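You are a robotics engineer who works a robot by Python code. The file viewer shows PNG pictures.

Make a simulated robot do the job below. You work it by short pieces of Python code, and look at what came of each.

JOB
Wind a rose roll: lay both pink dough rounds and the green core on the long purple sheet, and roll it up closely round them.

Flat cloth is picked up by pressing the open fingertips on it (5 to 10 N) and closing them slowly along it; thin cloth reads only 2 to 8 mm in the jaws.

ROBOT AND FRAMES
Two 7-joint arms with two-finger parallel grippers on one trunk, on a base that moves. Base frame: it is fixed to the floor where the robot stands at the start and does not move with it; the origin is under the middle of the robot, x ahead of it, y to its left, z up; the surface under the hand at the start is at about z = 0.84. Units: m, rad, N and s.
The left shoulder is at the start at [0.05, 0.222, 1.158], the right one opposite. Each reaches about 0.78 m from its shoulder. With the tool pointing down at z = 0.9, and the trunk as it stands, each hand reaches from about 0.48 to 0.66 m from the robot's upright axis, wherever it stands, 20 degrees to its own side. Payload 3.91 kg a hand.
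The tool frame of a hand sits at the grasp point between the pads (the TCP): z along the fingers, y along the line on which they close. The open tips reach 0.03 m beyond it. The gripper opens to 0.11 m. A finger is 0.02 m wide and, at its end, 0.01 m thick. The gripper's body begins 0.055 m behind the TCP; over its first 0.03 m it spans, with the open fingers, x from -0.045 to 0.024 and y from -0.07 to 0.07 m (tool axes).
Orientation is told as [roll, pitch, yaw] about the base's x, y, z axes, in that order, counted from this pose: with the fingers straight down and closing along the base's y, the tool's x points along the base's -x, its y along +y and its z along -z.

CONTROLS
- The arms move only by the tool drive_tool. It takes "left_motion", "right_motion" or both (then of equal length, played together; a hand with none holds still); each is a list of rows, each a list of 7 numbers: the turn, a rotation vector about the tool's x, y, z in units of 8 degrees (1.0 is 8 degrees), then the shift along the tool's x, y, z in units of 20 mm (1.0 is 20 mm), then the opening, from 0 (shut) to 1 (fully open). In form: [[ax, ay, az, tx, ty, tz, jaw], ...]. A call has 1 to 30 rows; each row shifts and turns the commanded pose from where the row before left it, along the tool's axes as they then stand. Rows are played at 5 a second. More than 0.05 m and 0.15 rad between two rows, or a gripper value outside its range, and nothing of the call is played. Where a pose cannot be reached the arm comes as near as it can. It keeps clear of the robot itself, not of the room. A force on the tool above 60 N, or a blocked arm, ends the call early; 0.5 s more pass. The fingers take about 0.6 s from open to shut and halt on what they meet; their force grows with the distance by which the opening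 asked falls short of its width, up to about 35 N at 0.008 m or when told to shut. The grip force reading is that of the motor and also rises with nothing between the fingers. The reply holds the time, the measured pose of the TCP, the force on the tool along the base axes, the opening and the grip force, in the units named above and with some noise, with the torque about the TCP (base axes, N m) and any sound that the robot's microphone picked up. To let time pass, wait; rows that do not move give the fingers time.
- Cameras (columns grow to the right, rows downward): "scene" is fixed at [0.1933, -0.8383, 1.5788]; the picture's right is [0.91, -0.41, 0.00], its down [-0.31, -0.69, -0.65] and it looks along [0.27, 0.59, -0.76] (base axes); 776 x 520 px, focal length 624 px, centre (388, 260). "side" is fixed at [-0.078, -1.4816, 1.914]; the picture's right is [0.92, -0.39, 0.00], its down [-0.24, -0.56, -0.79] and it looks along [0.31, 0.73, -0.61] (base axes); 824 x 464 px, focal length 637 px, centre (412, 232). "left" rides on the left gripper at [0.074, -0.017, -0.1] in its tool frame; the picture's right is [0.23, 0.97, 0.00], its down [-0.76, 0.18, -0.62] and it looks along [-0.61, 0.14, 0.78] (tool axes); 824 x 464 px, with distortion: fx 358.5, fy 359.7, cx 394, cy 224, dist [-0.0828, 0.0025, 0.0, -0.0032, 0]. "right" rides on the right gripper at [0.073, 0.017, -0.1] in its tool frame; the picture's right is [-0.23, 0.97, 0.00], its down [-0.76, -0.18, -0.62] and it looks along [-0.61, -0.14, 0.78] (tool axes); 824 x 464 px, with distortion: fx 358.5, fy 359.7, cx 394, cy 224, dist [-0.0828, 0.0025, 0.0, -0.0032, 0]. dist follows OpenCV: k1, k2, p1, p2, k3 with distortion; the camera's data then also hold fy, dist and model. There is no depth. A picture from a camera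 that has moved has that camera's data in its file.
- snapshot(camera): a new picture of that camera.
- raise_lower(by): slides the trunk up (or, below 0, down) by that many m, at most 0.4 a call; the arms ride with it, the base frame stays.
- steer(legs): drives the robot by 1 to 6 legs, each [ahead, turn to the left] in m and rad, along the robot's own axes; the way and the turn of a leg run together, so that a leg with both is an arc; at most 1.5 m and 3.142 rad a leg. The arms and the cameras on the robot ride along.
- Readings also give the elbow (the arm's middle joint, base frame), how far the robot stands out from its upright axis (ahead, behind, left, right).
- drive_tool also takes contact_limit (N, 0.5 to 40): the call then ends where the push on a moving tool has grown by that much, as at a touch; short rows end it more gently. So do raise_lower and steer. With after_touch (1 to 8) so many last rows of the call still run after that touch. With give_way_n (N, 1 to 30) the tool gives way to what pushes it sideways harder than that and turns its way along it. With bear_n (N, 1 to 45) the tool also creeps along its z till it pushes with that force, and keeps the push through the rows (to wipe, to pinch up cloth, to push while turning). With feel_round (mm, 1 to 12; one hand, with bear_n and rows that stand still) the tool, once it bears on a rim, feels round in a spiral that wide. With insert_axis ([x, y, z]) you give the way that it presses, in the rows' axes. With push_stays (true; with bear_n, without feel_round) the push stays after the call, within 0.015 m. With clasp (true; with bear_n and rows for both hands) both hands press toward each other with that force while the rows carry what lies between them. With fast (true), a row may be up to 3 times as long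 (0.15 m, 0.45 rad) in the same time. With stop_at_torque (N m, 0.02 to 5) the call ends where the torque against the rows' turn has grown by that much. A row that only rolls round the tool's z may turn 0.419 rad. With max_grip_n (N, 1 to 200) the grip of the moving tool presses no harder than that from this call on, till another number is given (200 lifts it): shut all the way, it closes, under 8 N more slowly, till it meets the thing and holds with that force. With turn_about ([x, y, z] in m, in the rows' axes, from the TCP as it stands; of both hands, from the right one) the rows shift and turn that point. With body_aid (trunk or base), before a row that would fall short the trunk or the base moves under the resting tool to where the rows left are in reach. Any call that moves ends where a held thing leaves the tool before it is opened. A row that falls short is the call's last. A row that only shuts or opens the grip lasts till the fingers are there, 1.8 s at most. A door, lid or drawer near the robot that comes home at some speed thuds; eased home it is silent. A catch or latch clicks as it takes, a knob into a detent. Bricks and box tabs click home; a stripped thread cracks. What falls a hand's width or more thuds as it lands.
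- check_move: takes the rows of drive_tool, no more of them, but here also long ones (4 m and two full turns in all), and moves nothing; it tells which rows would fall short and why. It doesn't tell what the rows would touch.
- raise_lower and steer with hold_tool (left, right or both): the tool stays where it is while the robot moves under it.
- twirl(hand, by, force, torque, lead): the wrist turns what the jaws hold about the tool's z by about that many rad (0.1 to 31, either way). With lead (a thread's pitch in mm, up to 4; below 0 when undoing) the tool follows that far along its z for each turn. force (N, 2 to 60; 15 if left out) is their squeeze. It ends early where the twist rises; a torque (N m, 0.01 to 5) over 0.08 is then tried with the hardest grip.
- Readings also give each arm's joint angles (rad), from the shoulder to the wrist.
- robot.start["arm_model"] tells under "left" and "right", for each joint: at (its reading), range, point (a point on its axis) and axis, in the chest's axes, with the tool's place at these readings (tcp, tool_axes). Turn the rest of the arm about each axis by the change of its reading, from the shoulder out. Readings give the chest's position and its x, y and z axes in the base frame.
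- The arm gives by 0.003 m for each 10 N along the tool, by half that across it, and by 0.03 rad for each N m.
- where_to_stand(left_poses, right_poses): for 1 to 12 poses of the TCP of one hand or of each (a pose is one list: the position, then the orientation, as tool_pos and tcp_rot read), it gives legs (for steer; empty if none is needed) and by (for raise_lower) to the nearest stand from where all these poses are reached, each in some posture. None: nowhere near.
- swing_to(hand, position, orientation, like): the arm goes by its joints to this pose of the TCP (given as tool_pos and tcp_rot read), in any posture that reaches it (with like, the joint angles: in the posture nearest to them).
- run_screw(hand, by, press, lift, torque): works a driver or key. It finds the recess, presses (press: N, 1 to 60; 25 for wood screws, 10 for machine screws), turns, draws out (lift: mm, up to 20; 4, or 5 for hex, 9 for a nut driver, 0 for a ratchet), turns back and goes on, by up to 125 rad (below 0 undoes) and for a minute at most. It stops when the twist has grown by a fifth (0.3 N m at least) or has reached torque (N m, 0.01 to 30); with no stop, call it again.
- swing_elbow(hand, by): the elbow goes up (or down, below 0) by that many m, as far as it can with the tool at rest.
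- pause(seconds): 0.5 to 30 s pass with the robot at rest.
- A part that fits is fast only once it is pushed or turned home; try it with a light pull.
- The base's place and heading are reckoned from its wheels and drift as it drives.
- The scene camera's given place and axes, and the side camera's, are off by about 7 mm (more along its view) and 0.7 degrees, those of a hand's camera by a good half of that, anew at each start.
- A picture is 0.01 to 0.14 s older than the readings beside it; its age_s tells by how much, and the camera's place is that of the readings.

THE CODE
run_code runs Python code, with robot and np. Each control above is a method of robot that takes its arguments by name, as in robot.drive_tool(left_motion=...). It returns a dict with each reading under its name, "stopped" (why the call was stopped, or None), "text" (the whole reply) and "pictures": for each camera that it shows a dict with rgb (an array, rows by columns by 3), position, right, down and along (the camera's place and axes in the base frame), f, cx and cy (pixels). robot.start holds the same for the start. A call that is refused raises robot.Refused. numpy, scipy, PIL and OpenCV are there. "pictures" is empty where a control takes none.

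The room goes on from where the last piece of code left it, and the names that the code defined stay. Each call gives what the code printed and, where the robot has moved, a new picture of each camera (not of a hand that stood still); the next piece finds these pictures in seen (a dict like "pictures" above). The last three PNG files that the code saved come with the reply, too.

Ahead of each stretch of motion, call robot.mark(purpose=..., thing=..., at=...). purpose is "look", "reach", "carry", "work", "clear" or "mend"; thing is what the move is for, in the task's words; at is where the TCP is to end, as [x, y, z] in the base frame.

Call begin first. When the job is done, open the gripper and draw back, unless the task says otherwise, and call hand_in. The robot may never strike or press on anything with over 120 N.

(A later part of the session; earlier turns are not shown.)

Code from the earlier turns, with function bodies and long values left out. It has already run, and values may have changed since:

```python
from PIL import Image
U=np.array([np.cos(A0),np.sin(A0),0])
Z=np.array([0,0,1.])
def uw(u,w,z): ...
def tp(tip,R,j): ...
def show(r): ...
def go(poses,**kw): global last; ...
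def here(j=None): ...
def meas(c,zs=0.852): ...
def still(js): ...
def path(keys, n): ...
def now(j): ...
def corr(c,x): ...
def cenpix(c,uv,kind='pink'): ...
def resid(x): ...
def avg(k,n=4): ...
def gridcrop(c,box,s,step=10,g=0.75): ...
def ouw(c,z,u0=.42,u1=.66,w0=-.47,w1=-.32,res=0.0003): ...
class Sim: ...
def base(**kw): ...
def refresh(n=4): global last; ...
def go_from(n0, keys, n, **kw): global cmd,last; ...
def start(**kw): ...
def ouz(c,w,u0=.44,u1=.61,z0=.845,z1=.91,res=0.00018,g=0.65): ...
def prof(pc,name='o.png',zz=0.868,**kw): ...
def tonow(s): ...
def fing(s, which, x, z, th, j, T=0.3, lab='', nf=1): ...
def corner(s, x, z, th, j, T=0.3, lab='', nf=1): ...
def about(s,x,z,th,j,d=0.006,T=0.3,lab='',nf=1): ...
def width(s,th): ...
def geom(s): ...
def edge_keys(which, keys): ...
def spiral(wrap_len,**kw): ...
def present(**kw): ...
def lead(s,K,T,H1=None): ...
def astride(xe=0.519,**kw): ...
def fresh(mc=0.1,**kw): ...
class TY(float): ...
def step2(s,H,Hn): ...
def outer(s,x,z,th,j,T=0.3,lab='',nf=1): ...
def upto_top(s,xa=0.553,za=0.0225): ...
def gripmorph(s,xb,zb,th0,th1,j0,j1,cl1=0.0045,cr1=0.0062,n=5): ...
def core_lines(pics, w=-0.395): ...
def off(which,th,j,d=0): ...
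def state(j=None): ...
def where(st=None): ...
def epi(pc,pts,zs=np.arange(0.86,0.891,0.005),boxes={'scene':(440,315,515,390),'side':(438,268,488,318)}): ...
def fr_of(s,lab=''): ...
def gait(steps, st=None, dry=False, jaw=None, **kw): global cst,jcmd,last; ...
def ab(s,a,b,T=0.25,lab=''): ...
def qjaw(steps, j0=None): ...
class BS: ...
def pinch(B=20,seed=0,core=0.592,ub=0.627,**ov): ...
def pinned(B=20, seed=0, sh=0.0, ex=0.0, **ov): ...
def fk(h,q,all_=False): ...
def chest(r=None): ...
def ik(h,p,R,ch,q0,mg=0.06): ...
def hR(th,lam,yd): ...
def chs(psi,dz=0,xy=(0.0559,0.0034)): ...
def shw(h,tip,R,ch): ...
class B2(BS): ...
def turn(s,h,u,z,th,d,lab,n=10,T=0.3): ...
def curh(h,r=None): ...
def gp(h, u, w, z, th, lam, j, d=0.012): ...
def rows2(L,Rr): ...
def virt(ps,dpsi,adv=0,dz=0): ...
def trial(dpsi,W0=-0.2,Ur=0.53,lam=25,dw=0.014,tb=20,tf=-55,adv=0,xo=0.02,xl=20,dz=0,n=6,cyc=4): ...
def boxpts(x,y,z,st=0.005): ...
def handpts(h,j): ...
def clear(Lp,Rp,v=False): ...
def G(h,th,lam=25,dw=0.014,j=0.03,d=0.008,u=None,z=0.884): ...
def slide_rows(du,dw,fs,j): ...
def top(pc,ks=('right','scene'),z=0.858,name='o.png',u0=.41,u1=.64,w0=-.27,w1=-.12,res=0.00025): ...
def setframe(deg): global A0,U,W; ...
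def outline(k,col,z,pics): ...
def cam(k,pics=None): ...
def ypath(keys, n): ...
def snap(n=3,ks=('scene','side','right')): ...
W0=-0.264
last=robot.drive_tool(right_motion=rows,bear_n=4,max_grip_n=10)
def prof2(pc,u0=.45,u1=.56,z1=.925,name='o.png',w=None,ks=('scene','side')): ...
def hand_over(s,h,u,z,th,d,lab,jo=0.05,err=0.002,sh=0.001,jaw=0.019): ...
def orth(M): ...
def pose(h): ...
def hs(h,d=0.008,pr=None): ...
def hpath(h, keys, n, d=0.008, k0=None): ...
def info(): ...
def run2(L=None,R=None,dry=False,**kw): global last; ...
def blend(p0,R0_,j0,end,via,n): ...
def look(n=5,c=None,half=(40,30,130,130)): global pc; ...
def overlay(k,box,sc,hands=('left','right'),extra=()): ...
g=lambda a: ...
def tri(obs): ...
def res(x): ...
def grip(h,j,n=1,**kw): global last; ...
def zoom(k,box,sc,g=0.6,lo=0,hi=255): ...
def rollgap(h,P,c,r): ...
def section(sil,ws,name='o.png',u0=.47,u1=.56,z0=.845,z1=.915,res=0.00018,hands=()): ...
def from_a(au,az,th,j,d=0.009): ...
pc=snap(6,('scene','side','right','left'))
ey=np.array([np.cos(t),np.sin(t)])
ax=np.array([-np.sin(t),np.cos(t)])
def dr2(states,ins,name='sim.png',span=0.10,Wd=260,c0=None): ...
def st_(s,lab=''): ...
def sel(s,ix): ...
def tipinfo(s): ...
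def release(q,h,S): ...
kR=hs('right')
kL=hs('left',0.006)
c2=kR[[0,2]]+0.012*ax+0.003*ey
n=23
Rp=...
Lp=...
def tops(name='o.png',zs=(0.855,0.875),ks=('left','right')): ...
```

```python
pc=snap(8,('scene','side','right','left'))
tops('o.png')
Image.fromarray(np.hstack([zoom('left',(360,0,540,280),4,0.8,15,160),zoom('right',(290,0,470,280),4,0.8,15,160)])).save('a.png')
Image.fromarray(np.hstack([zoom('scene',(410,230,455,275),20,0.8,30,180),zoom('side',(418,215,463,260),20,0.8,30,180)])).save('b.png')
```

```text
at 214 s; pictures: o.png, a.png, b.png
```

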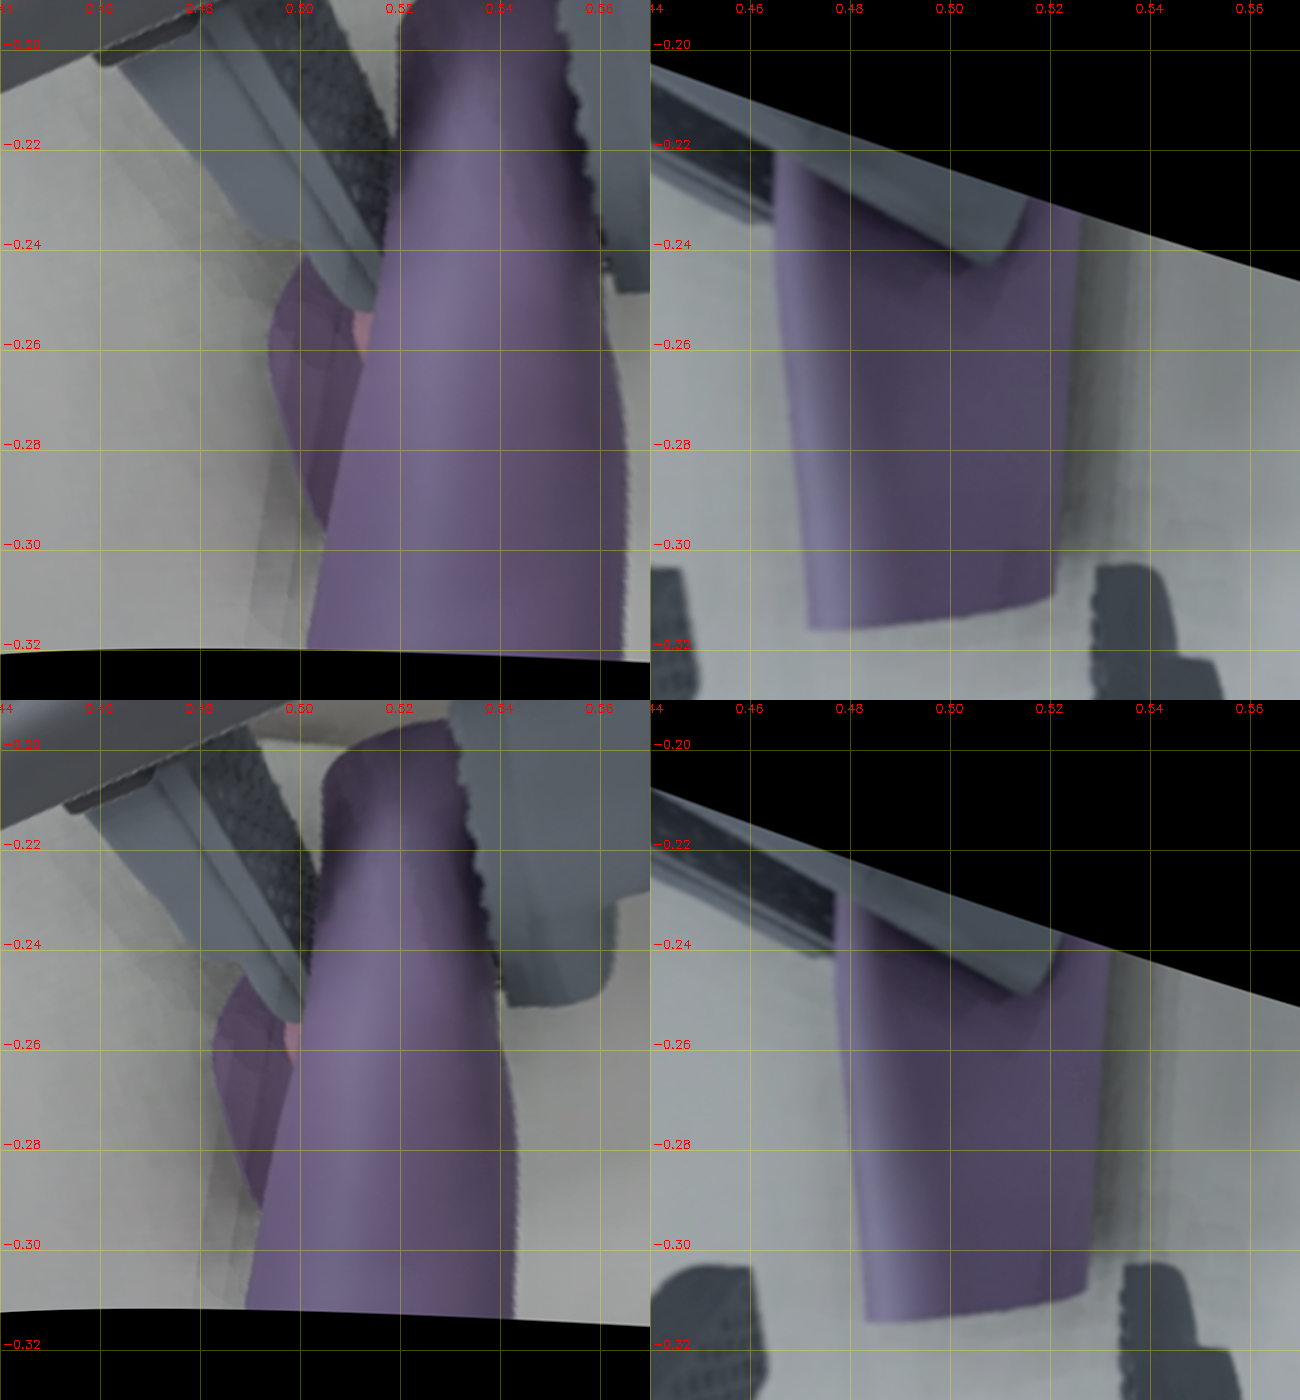

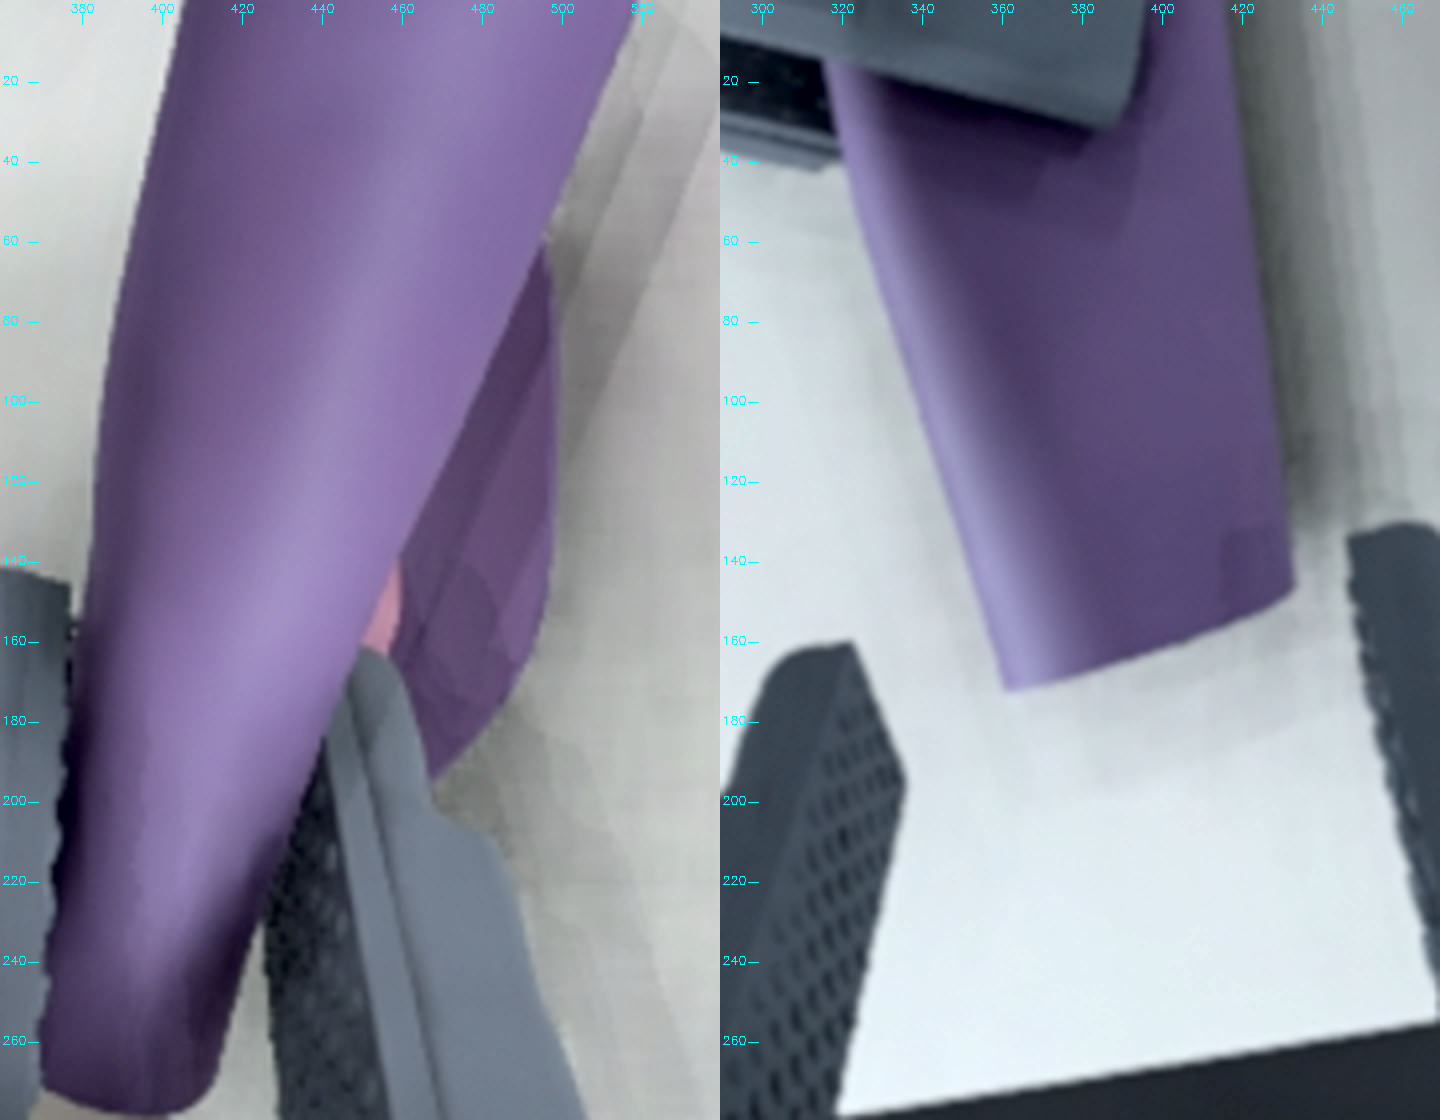

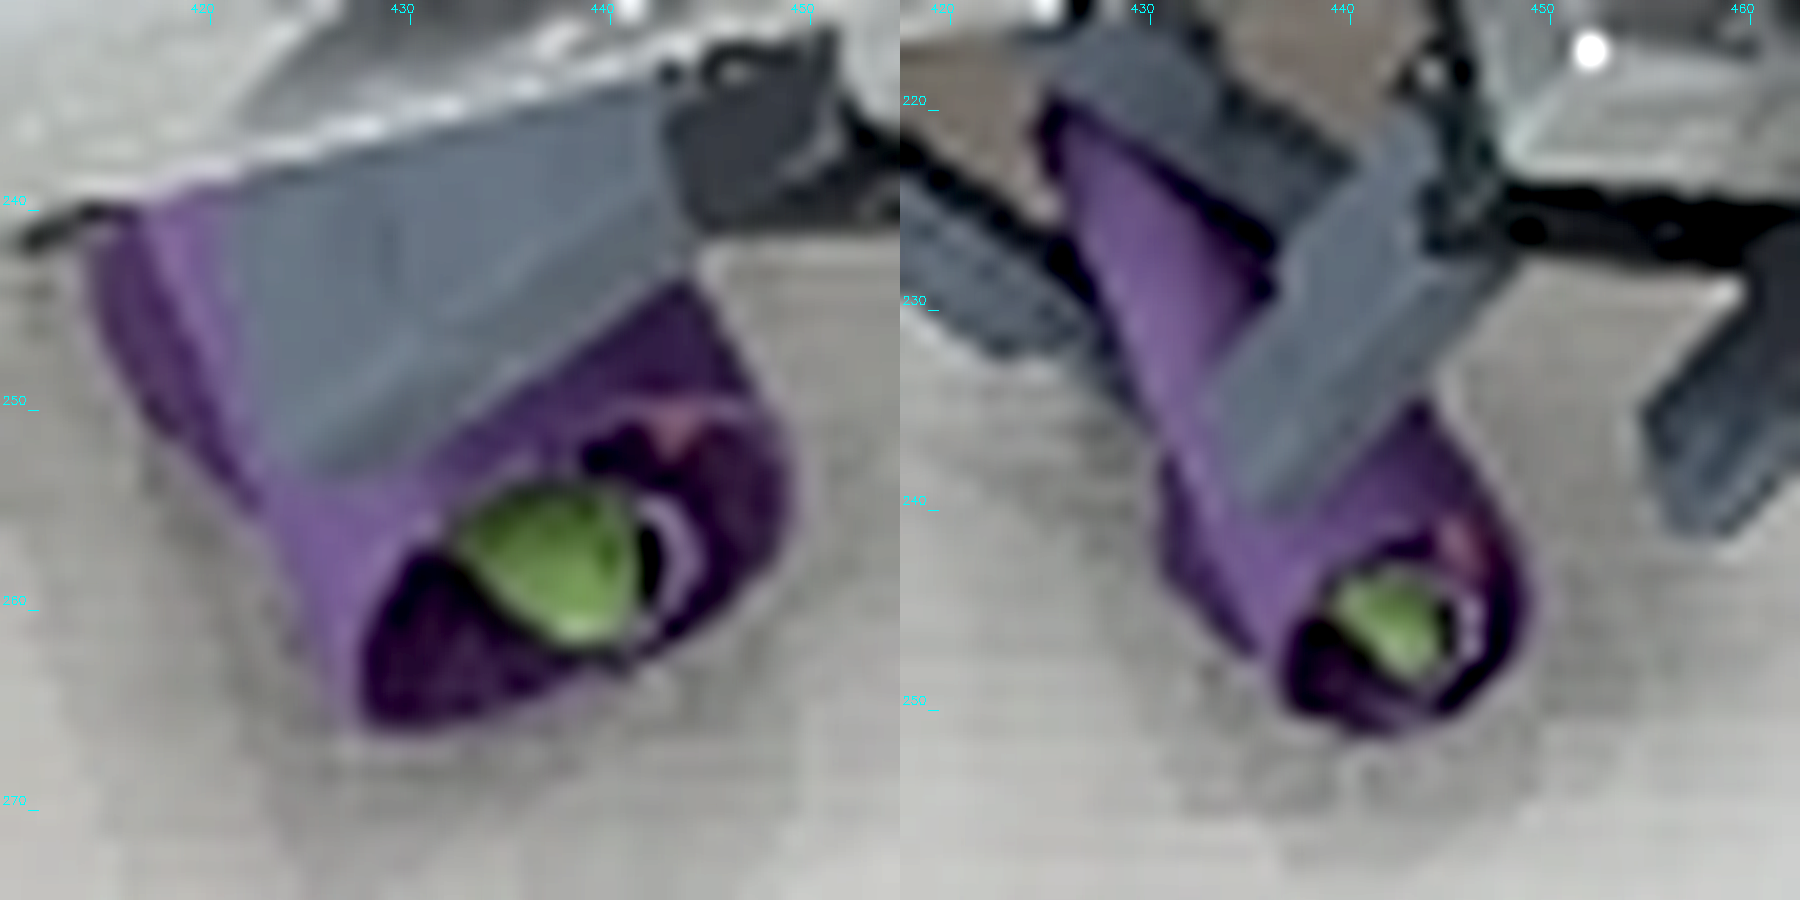

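```python
section([('left',[(405,0),(397,35),(390,70),(383,120),(380,150)]),('left',[(518,0),(495,57),(458,137),(446,165)]),
 ('right',[(316,15),(323,52),(340,105),(360,170)]),('right',[(416,0),(424,70),(433,145)]),('scene',[(443.5,243.5),(449,253)]),('side',[(443.5,234.5),(449,244)])],(-.262,-.275,-.285,-.298))
for th in (25,32,40):
    Rp=hpath('right',[(0.5,0.516,-0.290,0.903,(18+th)/2,22,0.052),(1,0.509,-0.276,0.884,th,18,0.048)],9,d=0.005)
    print(th);run2(R=Rp,dry=True)
```

```text
25
closest 8 [(0.0178, 'L fingers', 'R fingers'), (0.0356, 'L body', 'R body')] end [(0.0178, 'L fingers', 'R fingers'), (0.0356, 'L body', 'R body')] lowest body/finger L [0.872  0.8644] R [0.9142 0.8623]
largest step [np.float64(1.2)] [np.float64(0.0063)]
every row is in reach
32
closest 8 [(0.0179, 'L fingers', 'R fingers'), (0.0355, 'L body', 'R body')] end [(0.0179, 'L fingers', 'R fingers'), (0.0355, 'L body', 'R body')] lowest body/finger L [0.872  0.8644] R [0.9028 0.8591]
largest step [np.float64(1.8)] [np.float64(0.0064)]
every row is in reach
40
closest 8 [(0.0186, 'L fingers', 'R fingers'), (0.0393, 'L body', 'R body')] end [(0.0186, 'L fingers', 'R fingers'), (0.0393, 'L body', 'R body')] lowest body/finger L [0.872  0.8644] R [0.8895 0.8559]
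largest step [np.float64(2.6)] [np.float64(0.0066)]
right hand would fall short: row 7, 8, 9 (row 7: joint 6 at its end (1 is at the shoulder); short by 0.005 m and 0.035 rad; no clear posture reaches the last pose from here; it does with the base 0.1 m ahead and 0.0 to the left; it does with the tool turned by [0.192, -0.367, -0.332] rad about the base axes)
at 214 s; pictures: scene, side, o.png
```

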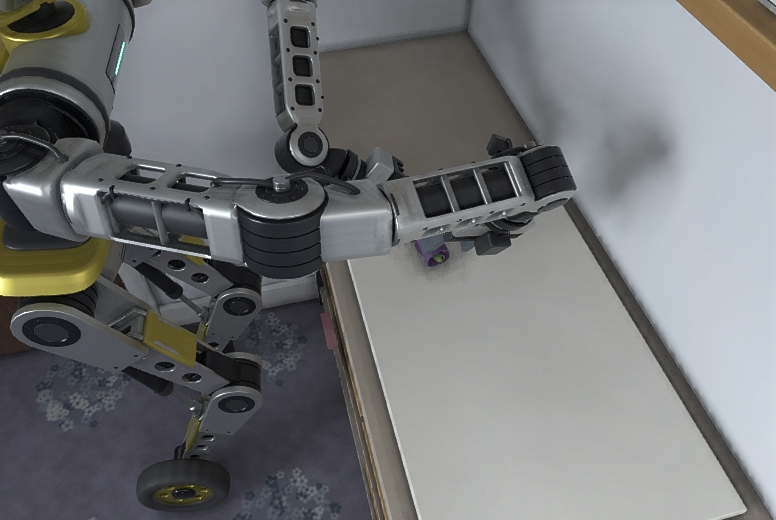

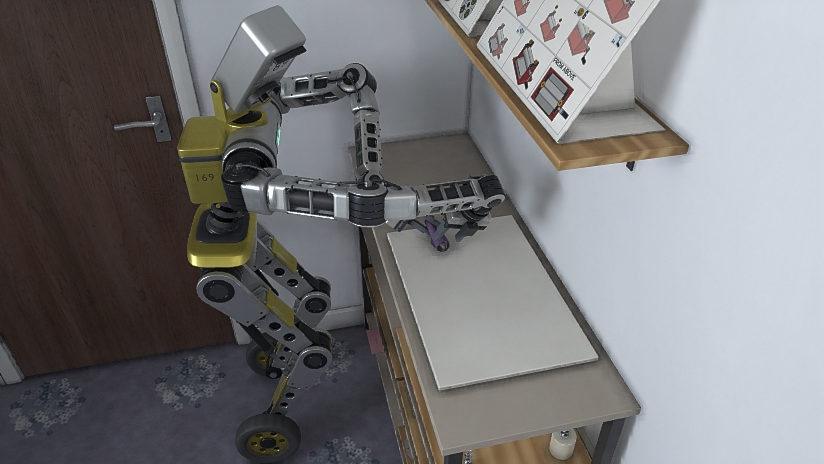

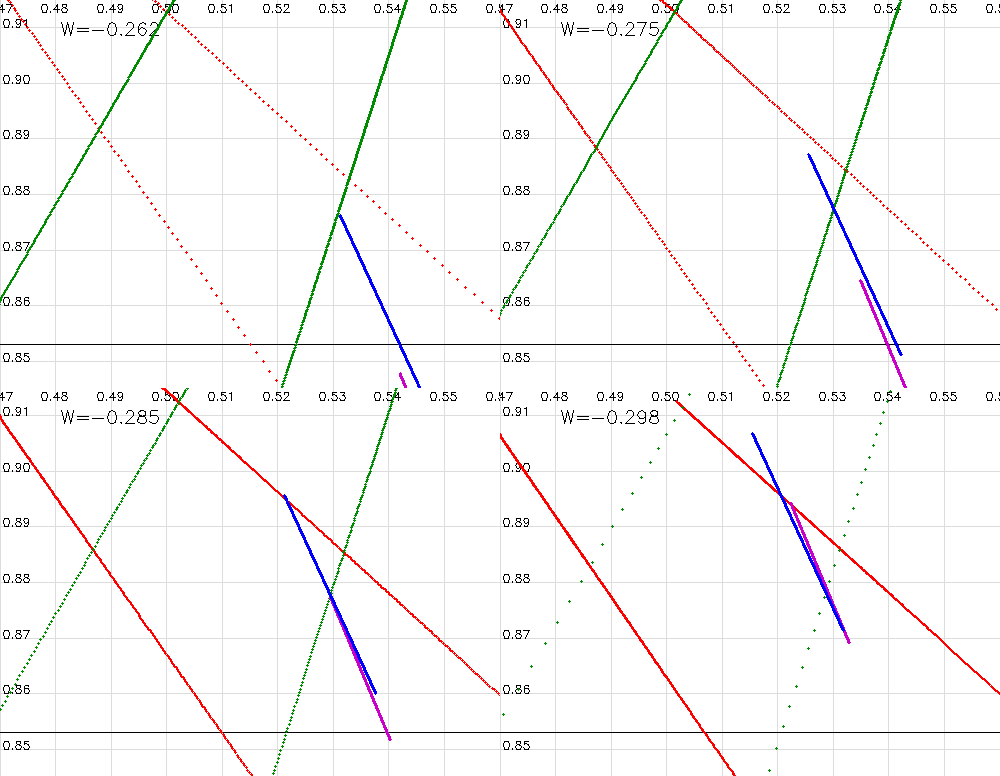

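```python
wR=-0.2745
Rp=hpath('right',[(0.5,0.5175,-0.290,0.9005,25,21,None),(1,0.5098,wR,0.8835,30,17,None)],9,d=0.007)
run2(R=Rp,dry=True)
robot.mark(purpose='reach',thing='purple sheet',at=[float(x) for x in Rp[-1][0]])
run2(R=Rp,contact_limit=4,max_grip_n=3)
look(c=uw(0.51,W0,0.882))
```

```text
closest 8 [(0.0164, 'L fingers', 'R fingers'), (0.0324, 'L body', 'R body')] end [(0.0164, 'L fingers', 'R fingers'), (0.0324, 'L body', 'R body')] lowest body/finger L [0.872  0.8644] R [0.9047 0.8569]
largest step [np.float64(1.9)] [np.float64(0.0063)]
every row is in reach
left tip [ 0.5165 -0.2446  0.8825] tilt -50.2 lean 21.0 yaw -0.0 j 0.0211 g 2.0 F [-0.31  0.29 -0.7 ] dread [ 0.0011 -0.0018 -0.0006]
     {'B': [0.504, 0.8675], 'b': [0.5097, 0.8744], 'a': [0.5232, 0.8906], 'A': [0.529, 0.8975]} q [1.89, -0.26, -2.21, 1.59, -2.32, 1.04, 0.79]
right tip [ 0.5066 -0.2722  0.8764] tilt 29.7 lean 16.8 yaw 0.2 j 0.0522 g 0.1 F [ 0.39  0.12 -0.2 ] dread [-0.0004 -0.0015 -0.0006]
     {'B': [0.4761, 0.8937], 'b': [0.4839, 0.8893], 'a': [0.5292, 0.8634], 'A': [0.5371, 0.859]} q [1.57, 0.24, -1.9, 0.59, -0.94, 1.87, -1.39]
t 216.3 None
at 216 s; pictures: scene, right, side, z.png, o.png
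```

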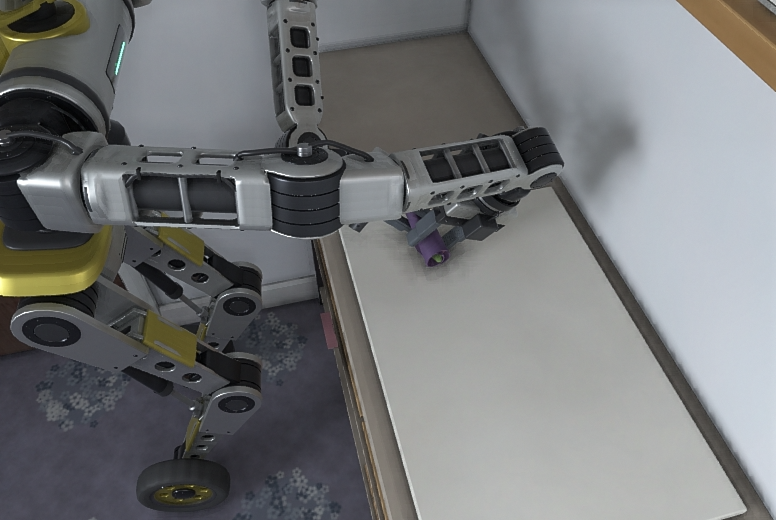

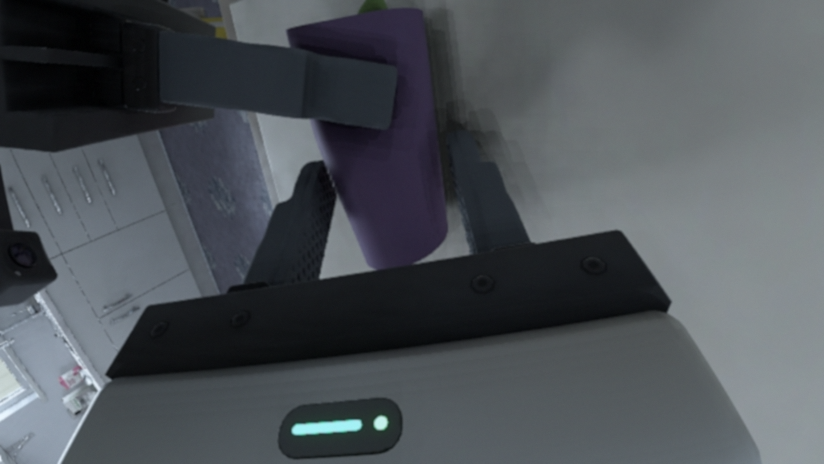

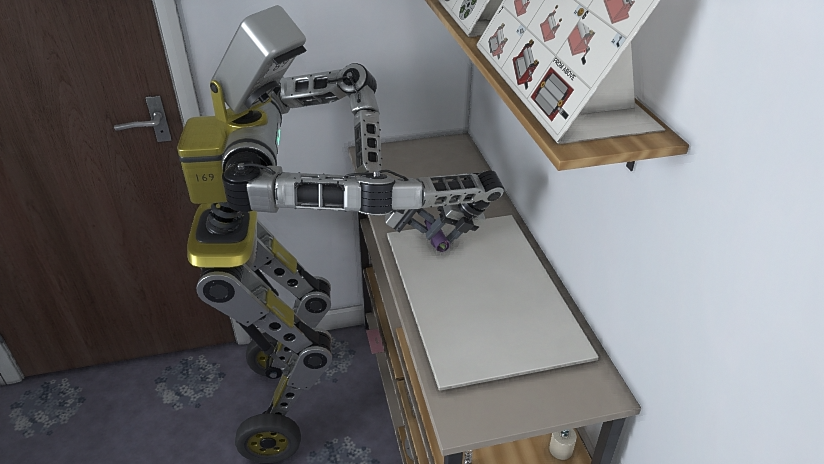

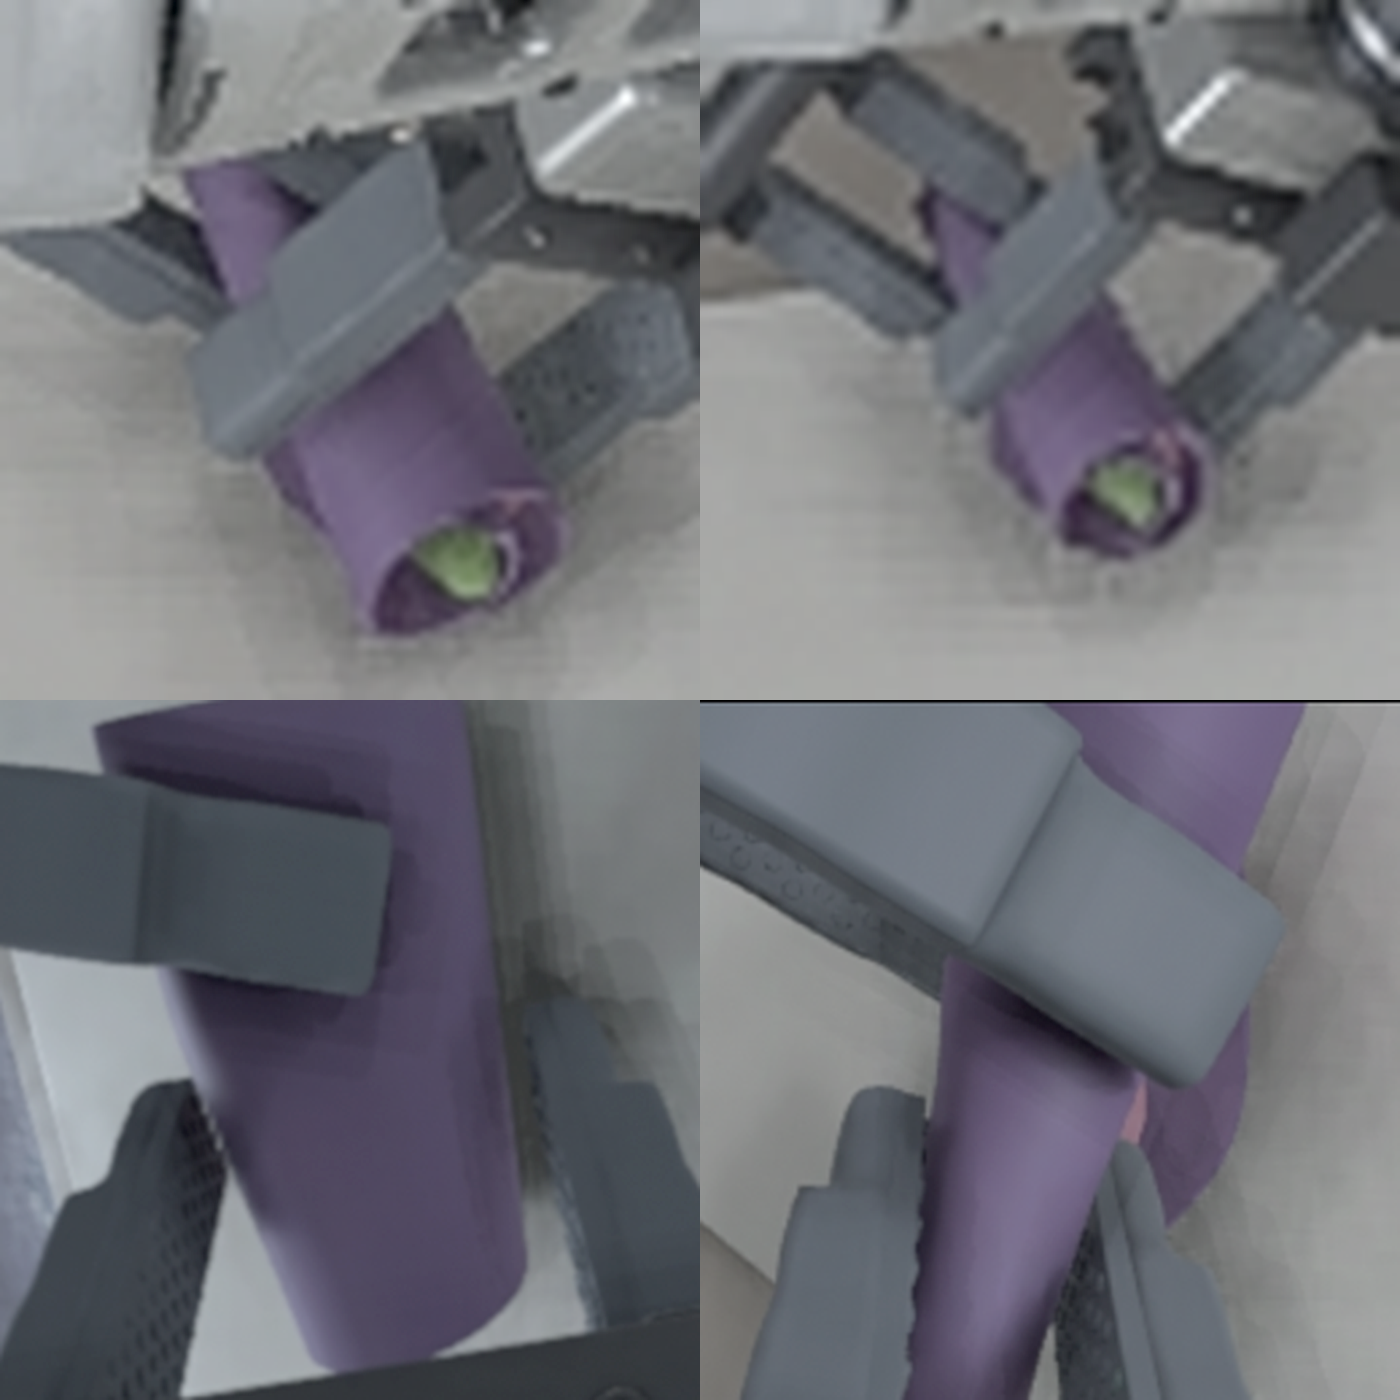

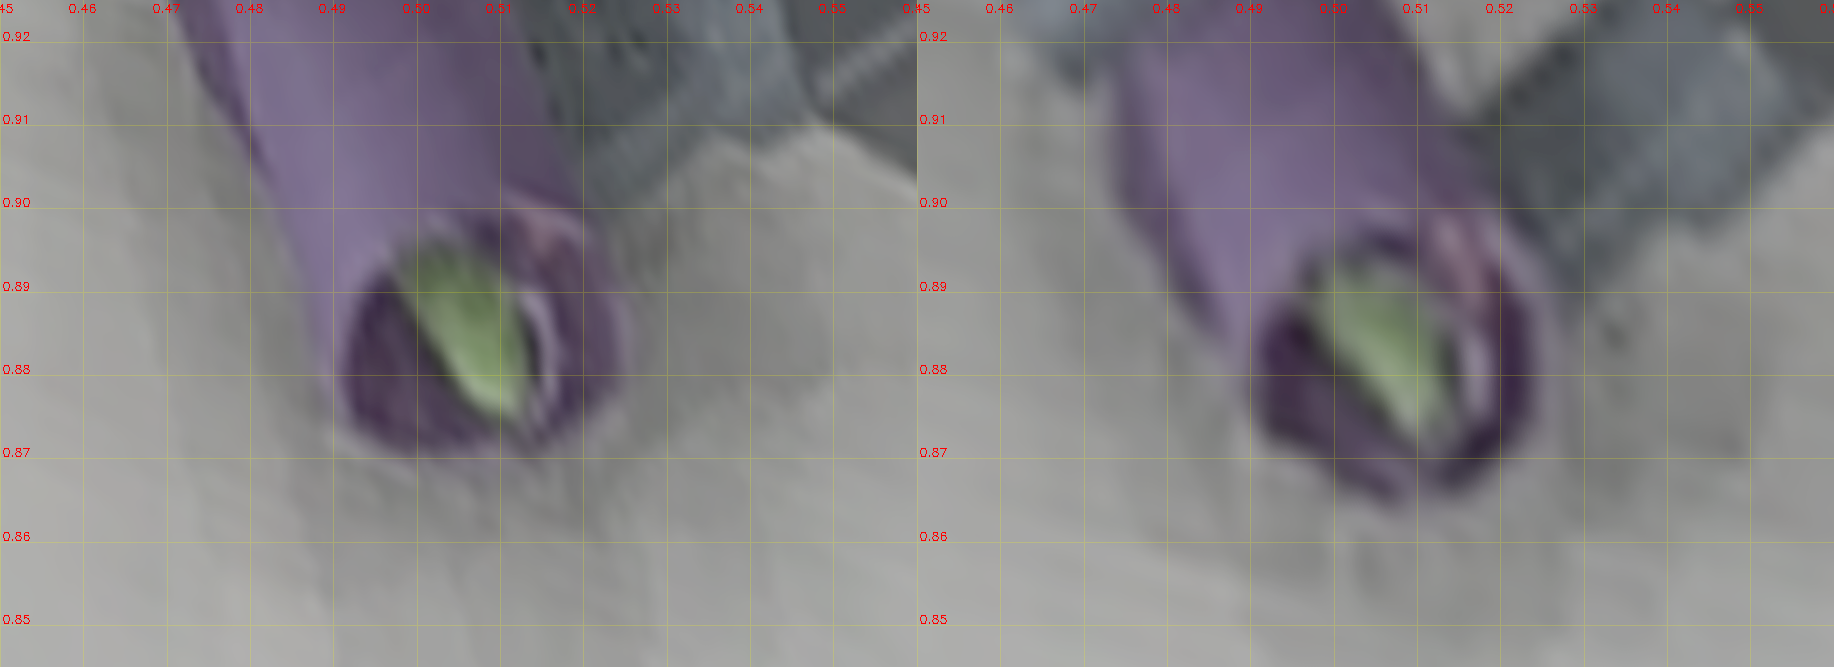

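```python
pR,RR=pose('right');sh=0.0015*(np.cos(np.radians(30))*U-np.sin(np.radians(30))*Z)
run2(R=[(pR+sh*0.5,RR,0.0245),(pR+sh,RR,0.0245)]+[(pR+sh,RR,0.0245)]*7)
if last['right_width']>0.027: grip('right',0.0245,2)
look(c=uw(0.51,W0,0.882))
```

```text
left tip [ 0.5169 -0.2446  0.8823] tilt -50.3 lean 20.9 yaw -0.1 j 0.0215 g 3.0 F [ 1.71  0.29 -0.99] dread [ 0.0011 -0.0018 -0.0006]
     {'B': [0.5043, 0.8671], 'b': [0.51, 0.874], 'a': [0.5238, 0.8906], 'A': [0.5295, 0.8975]} q [1.89, -0.26, -2.21, 1.58, -2.32, 1.04, 0.79]
right tip [ 0.5073 -0.2735  0.8767] tilt 29.8 lean 16.8 yaw 0.2 j 0.0266 g 2.3 F [-1.5   0.03  0.19] dread [-0.001   0.0007 -0.0015]
     {'B': [0.488, 0.8878], 'b': [0.4958, 0.8834], 'a': [0.5188, 0.8701], 'A': [0.5266, 0.8656]} q [1.57, 0.24, -1.9, 0.57, -0.95, 1.87, -1.4]
t 219.8 None
at 220 s; pictures: scene, right, side, z.png, o.png
```

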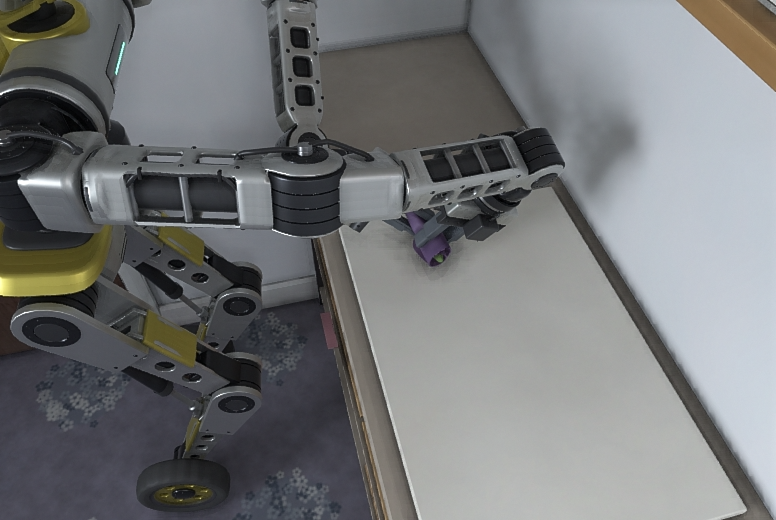

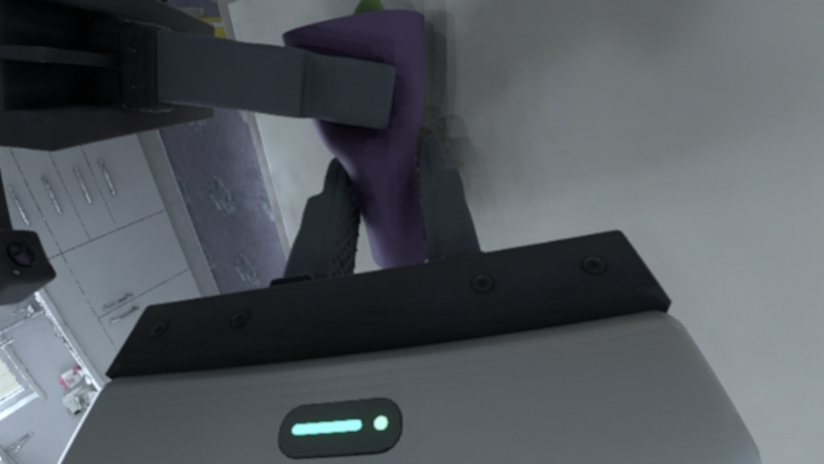

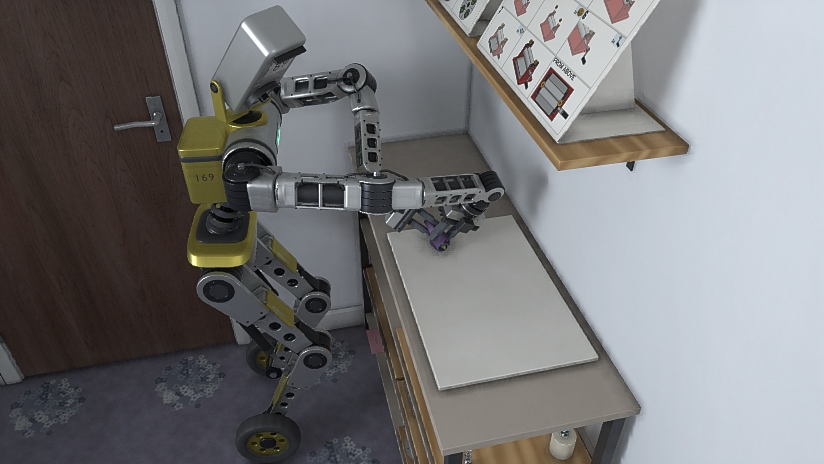

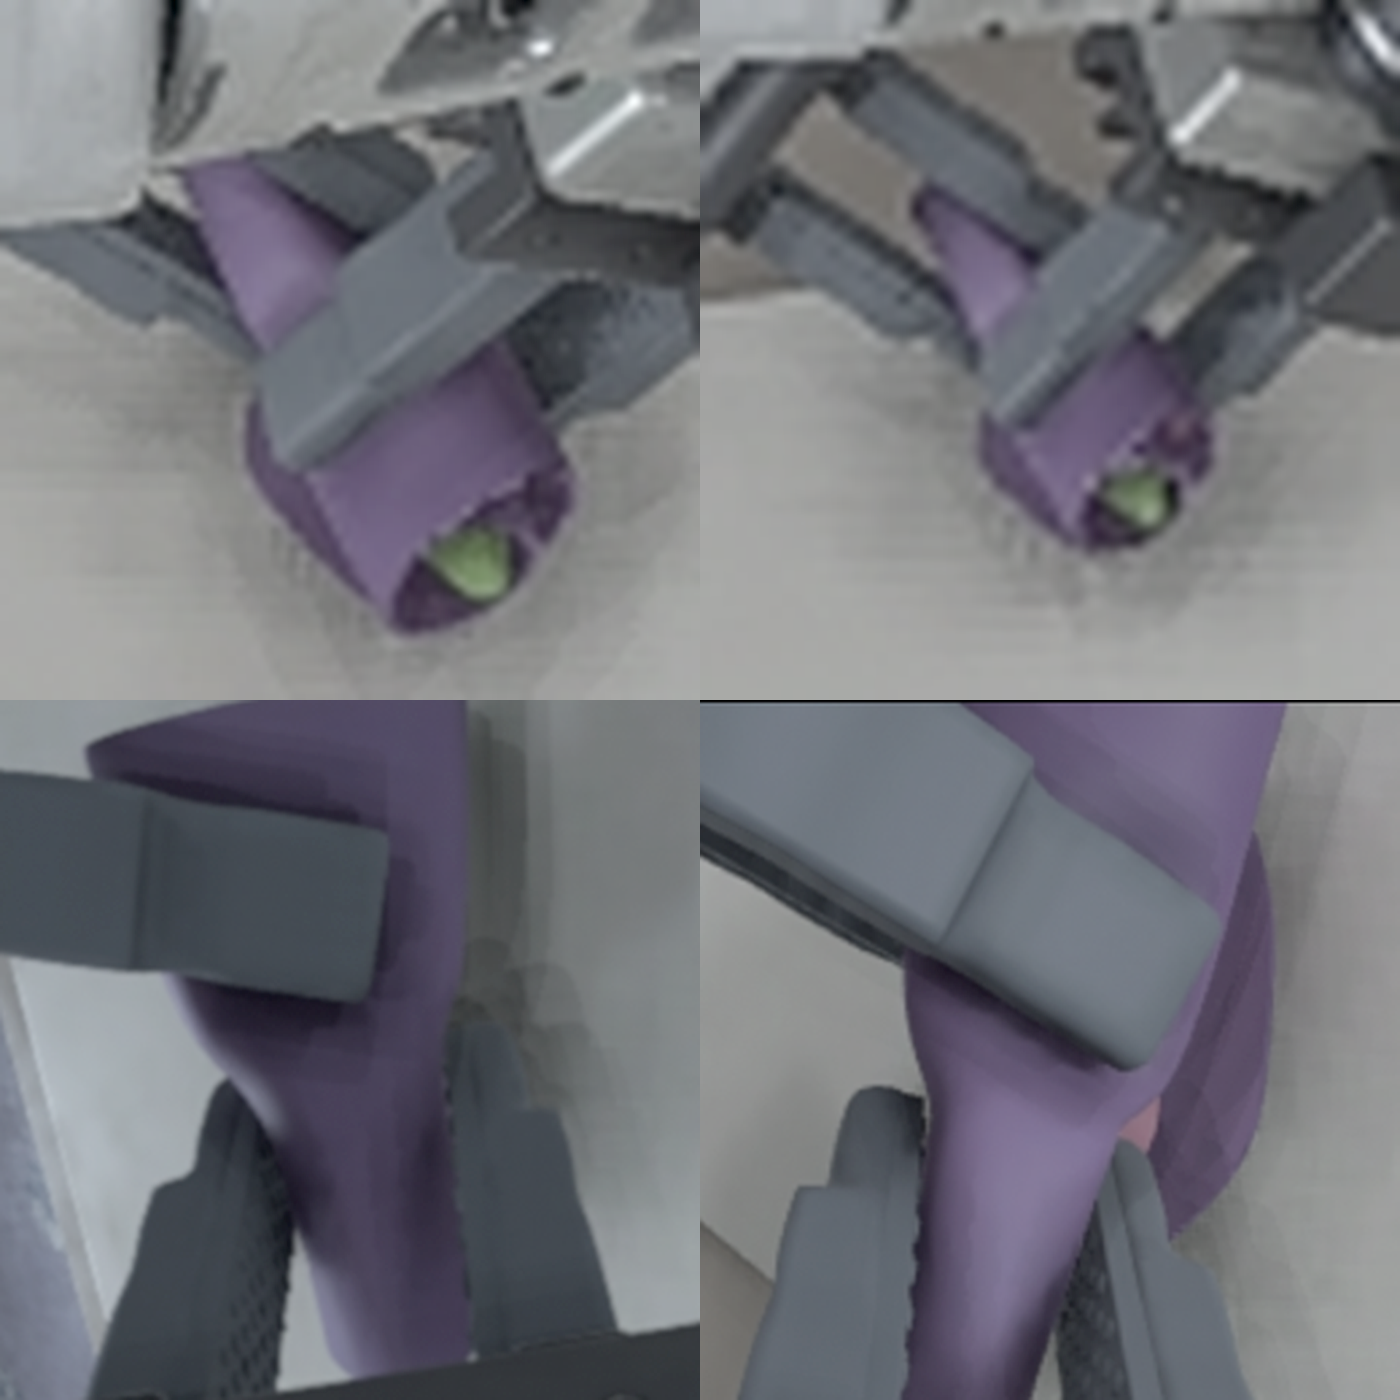

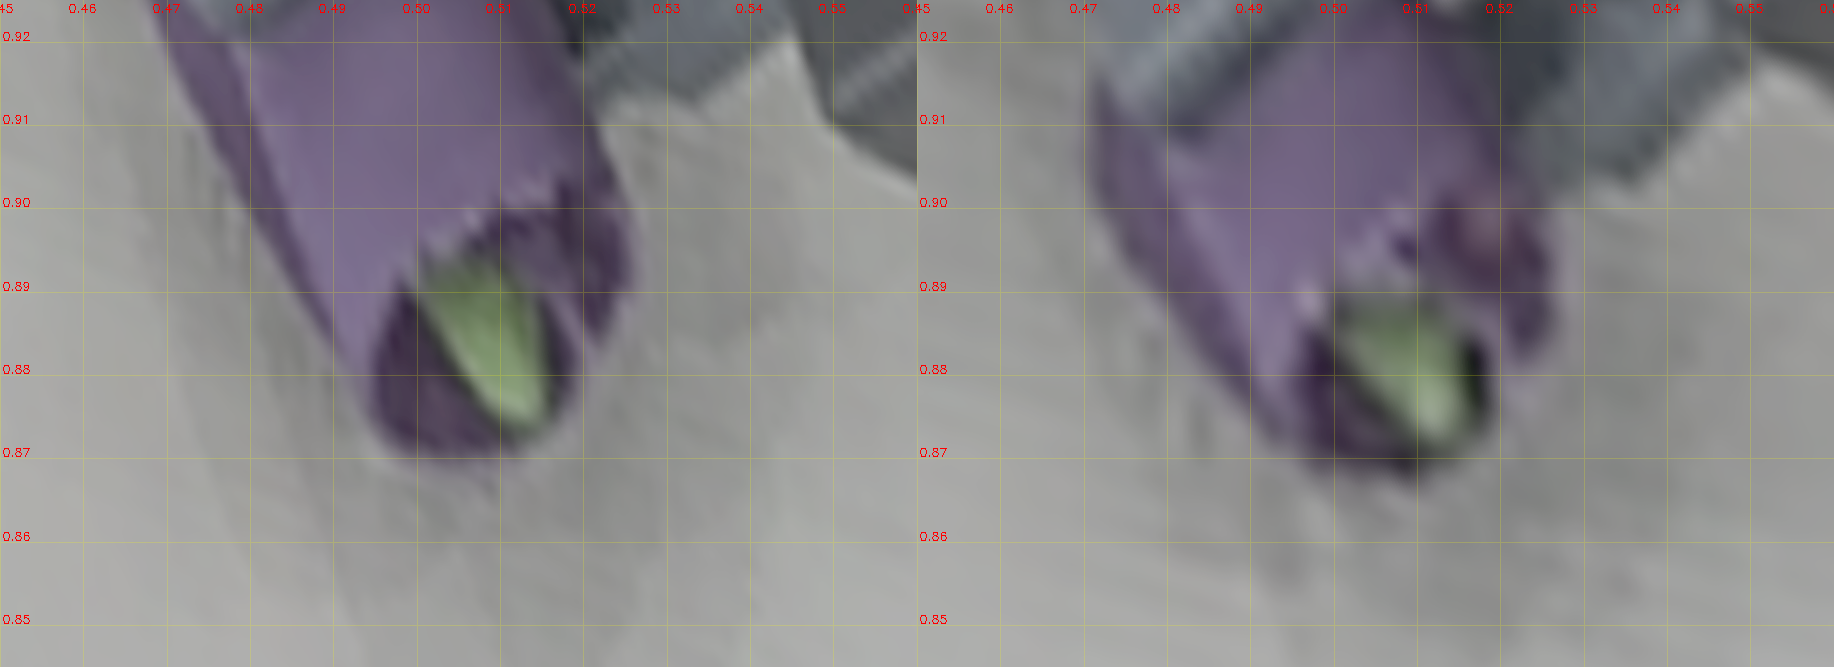

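```python
kL=hs('left');t=np.radians(50);ey=np.array([np.cos(t),np.sin(t)]);ax=np.array([-np.sin(t),np.cos(t)])
c1=kL[[0,2]]+0.001*ey
Lp=[(p,R,0.033) for p,R,j in hpath('left',[(1,c1[0],None,c1[1],None,None,None)],2)]
robot.mark(purpose='clear',thing='purple sheet',at=[float(x) for x in Lp[-1][0]])
run2(L=Lp+[Lp[-1]])
look(c=uw(0.51,W0,0.882))
```

```text
left tip [ 0.5164 -0.2449  0.8827] tilt -50.3 lean 21.0 yaw -0.1 j 0.0326 g 0.2 F [-0.43  0.58 -0.1 ] dread [ 0.0003 -0.0011  0.0004]
     {'B': [0.5002, 0.8632], 'b': [0.506, 0.8702], 'a': [0.5268, 0.8952], 'A': [0.5326, 0.9022]} q [1.84, -0.22, -2.16, 1.58, -2.35, 1.09, 0.74]
right tip [ 0.5076 -0.2736  0.8764] tilt 29.8 lean 16.7 yaw 0.2 j 0.0228 g 3.0 F [ 0.31 -0.29  0.5 ] dread [-0.0011  0.0008 -0.0014]
     {'B': [0.4899, 0.8866], 'b': [0.4977, 0.8821], 'a': [0.5175, 0.8708], 'A': [0.5253, 0.8663]} q [1.57, 0.23, -1.9, 0.57, -0.95, 1.87, -1.4]
t 220.9 stopped in row 3 (right hand): the held thing left the tool; the commanded pose is now the measured one
at 221 s; pictures: scene, right, left, side, z.png, o.png
```

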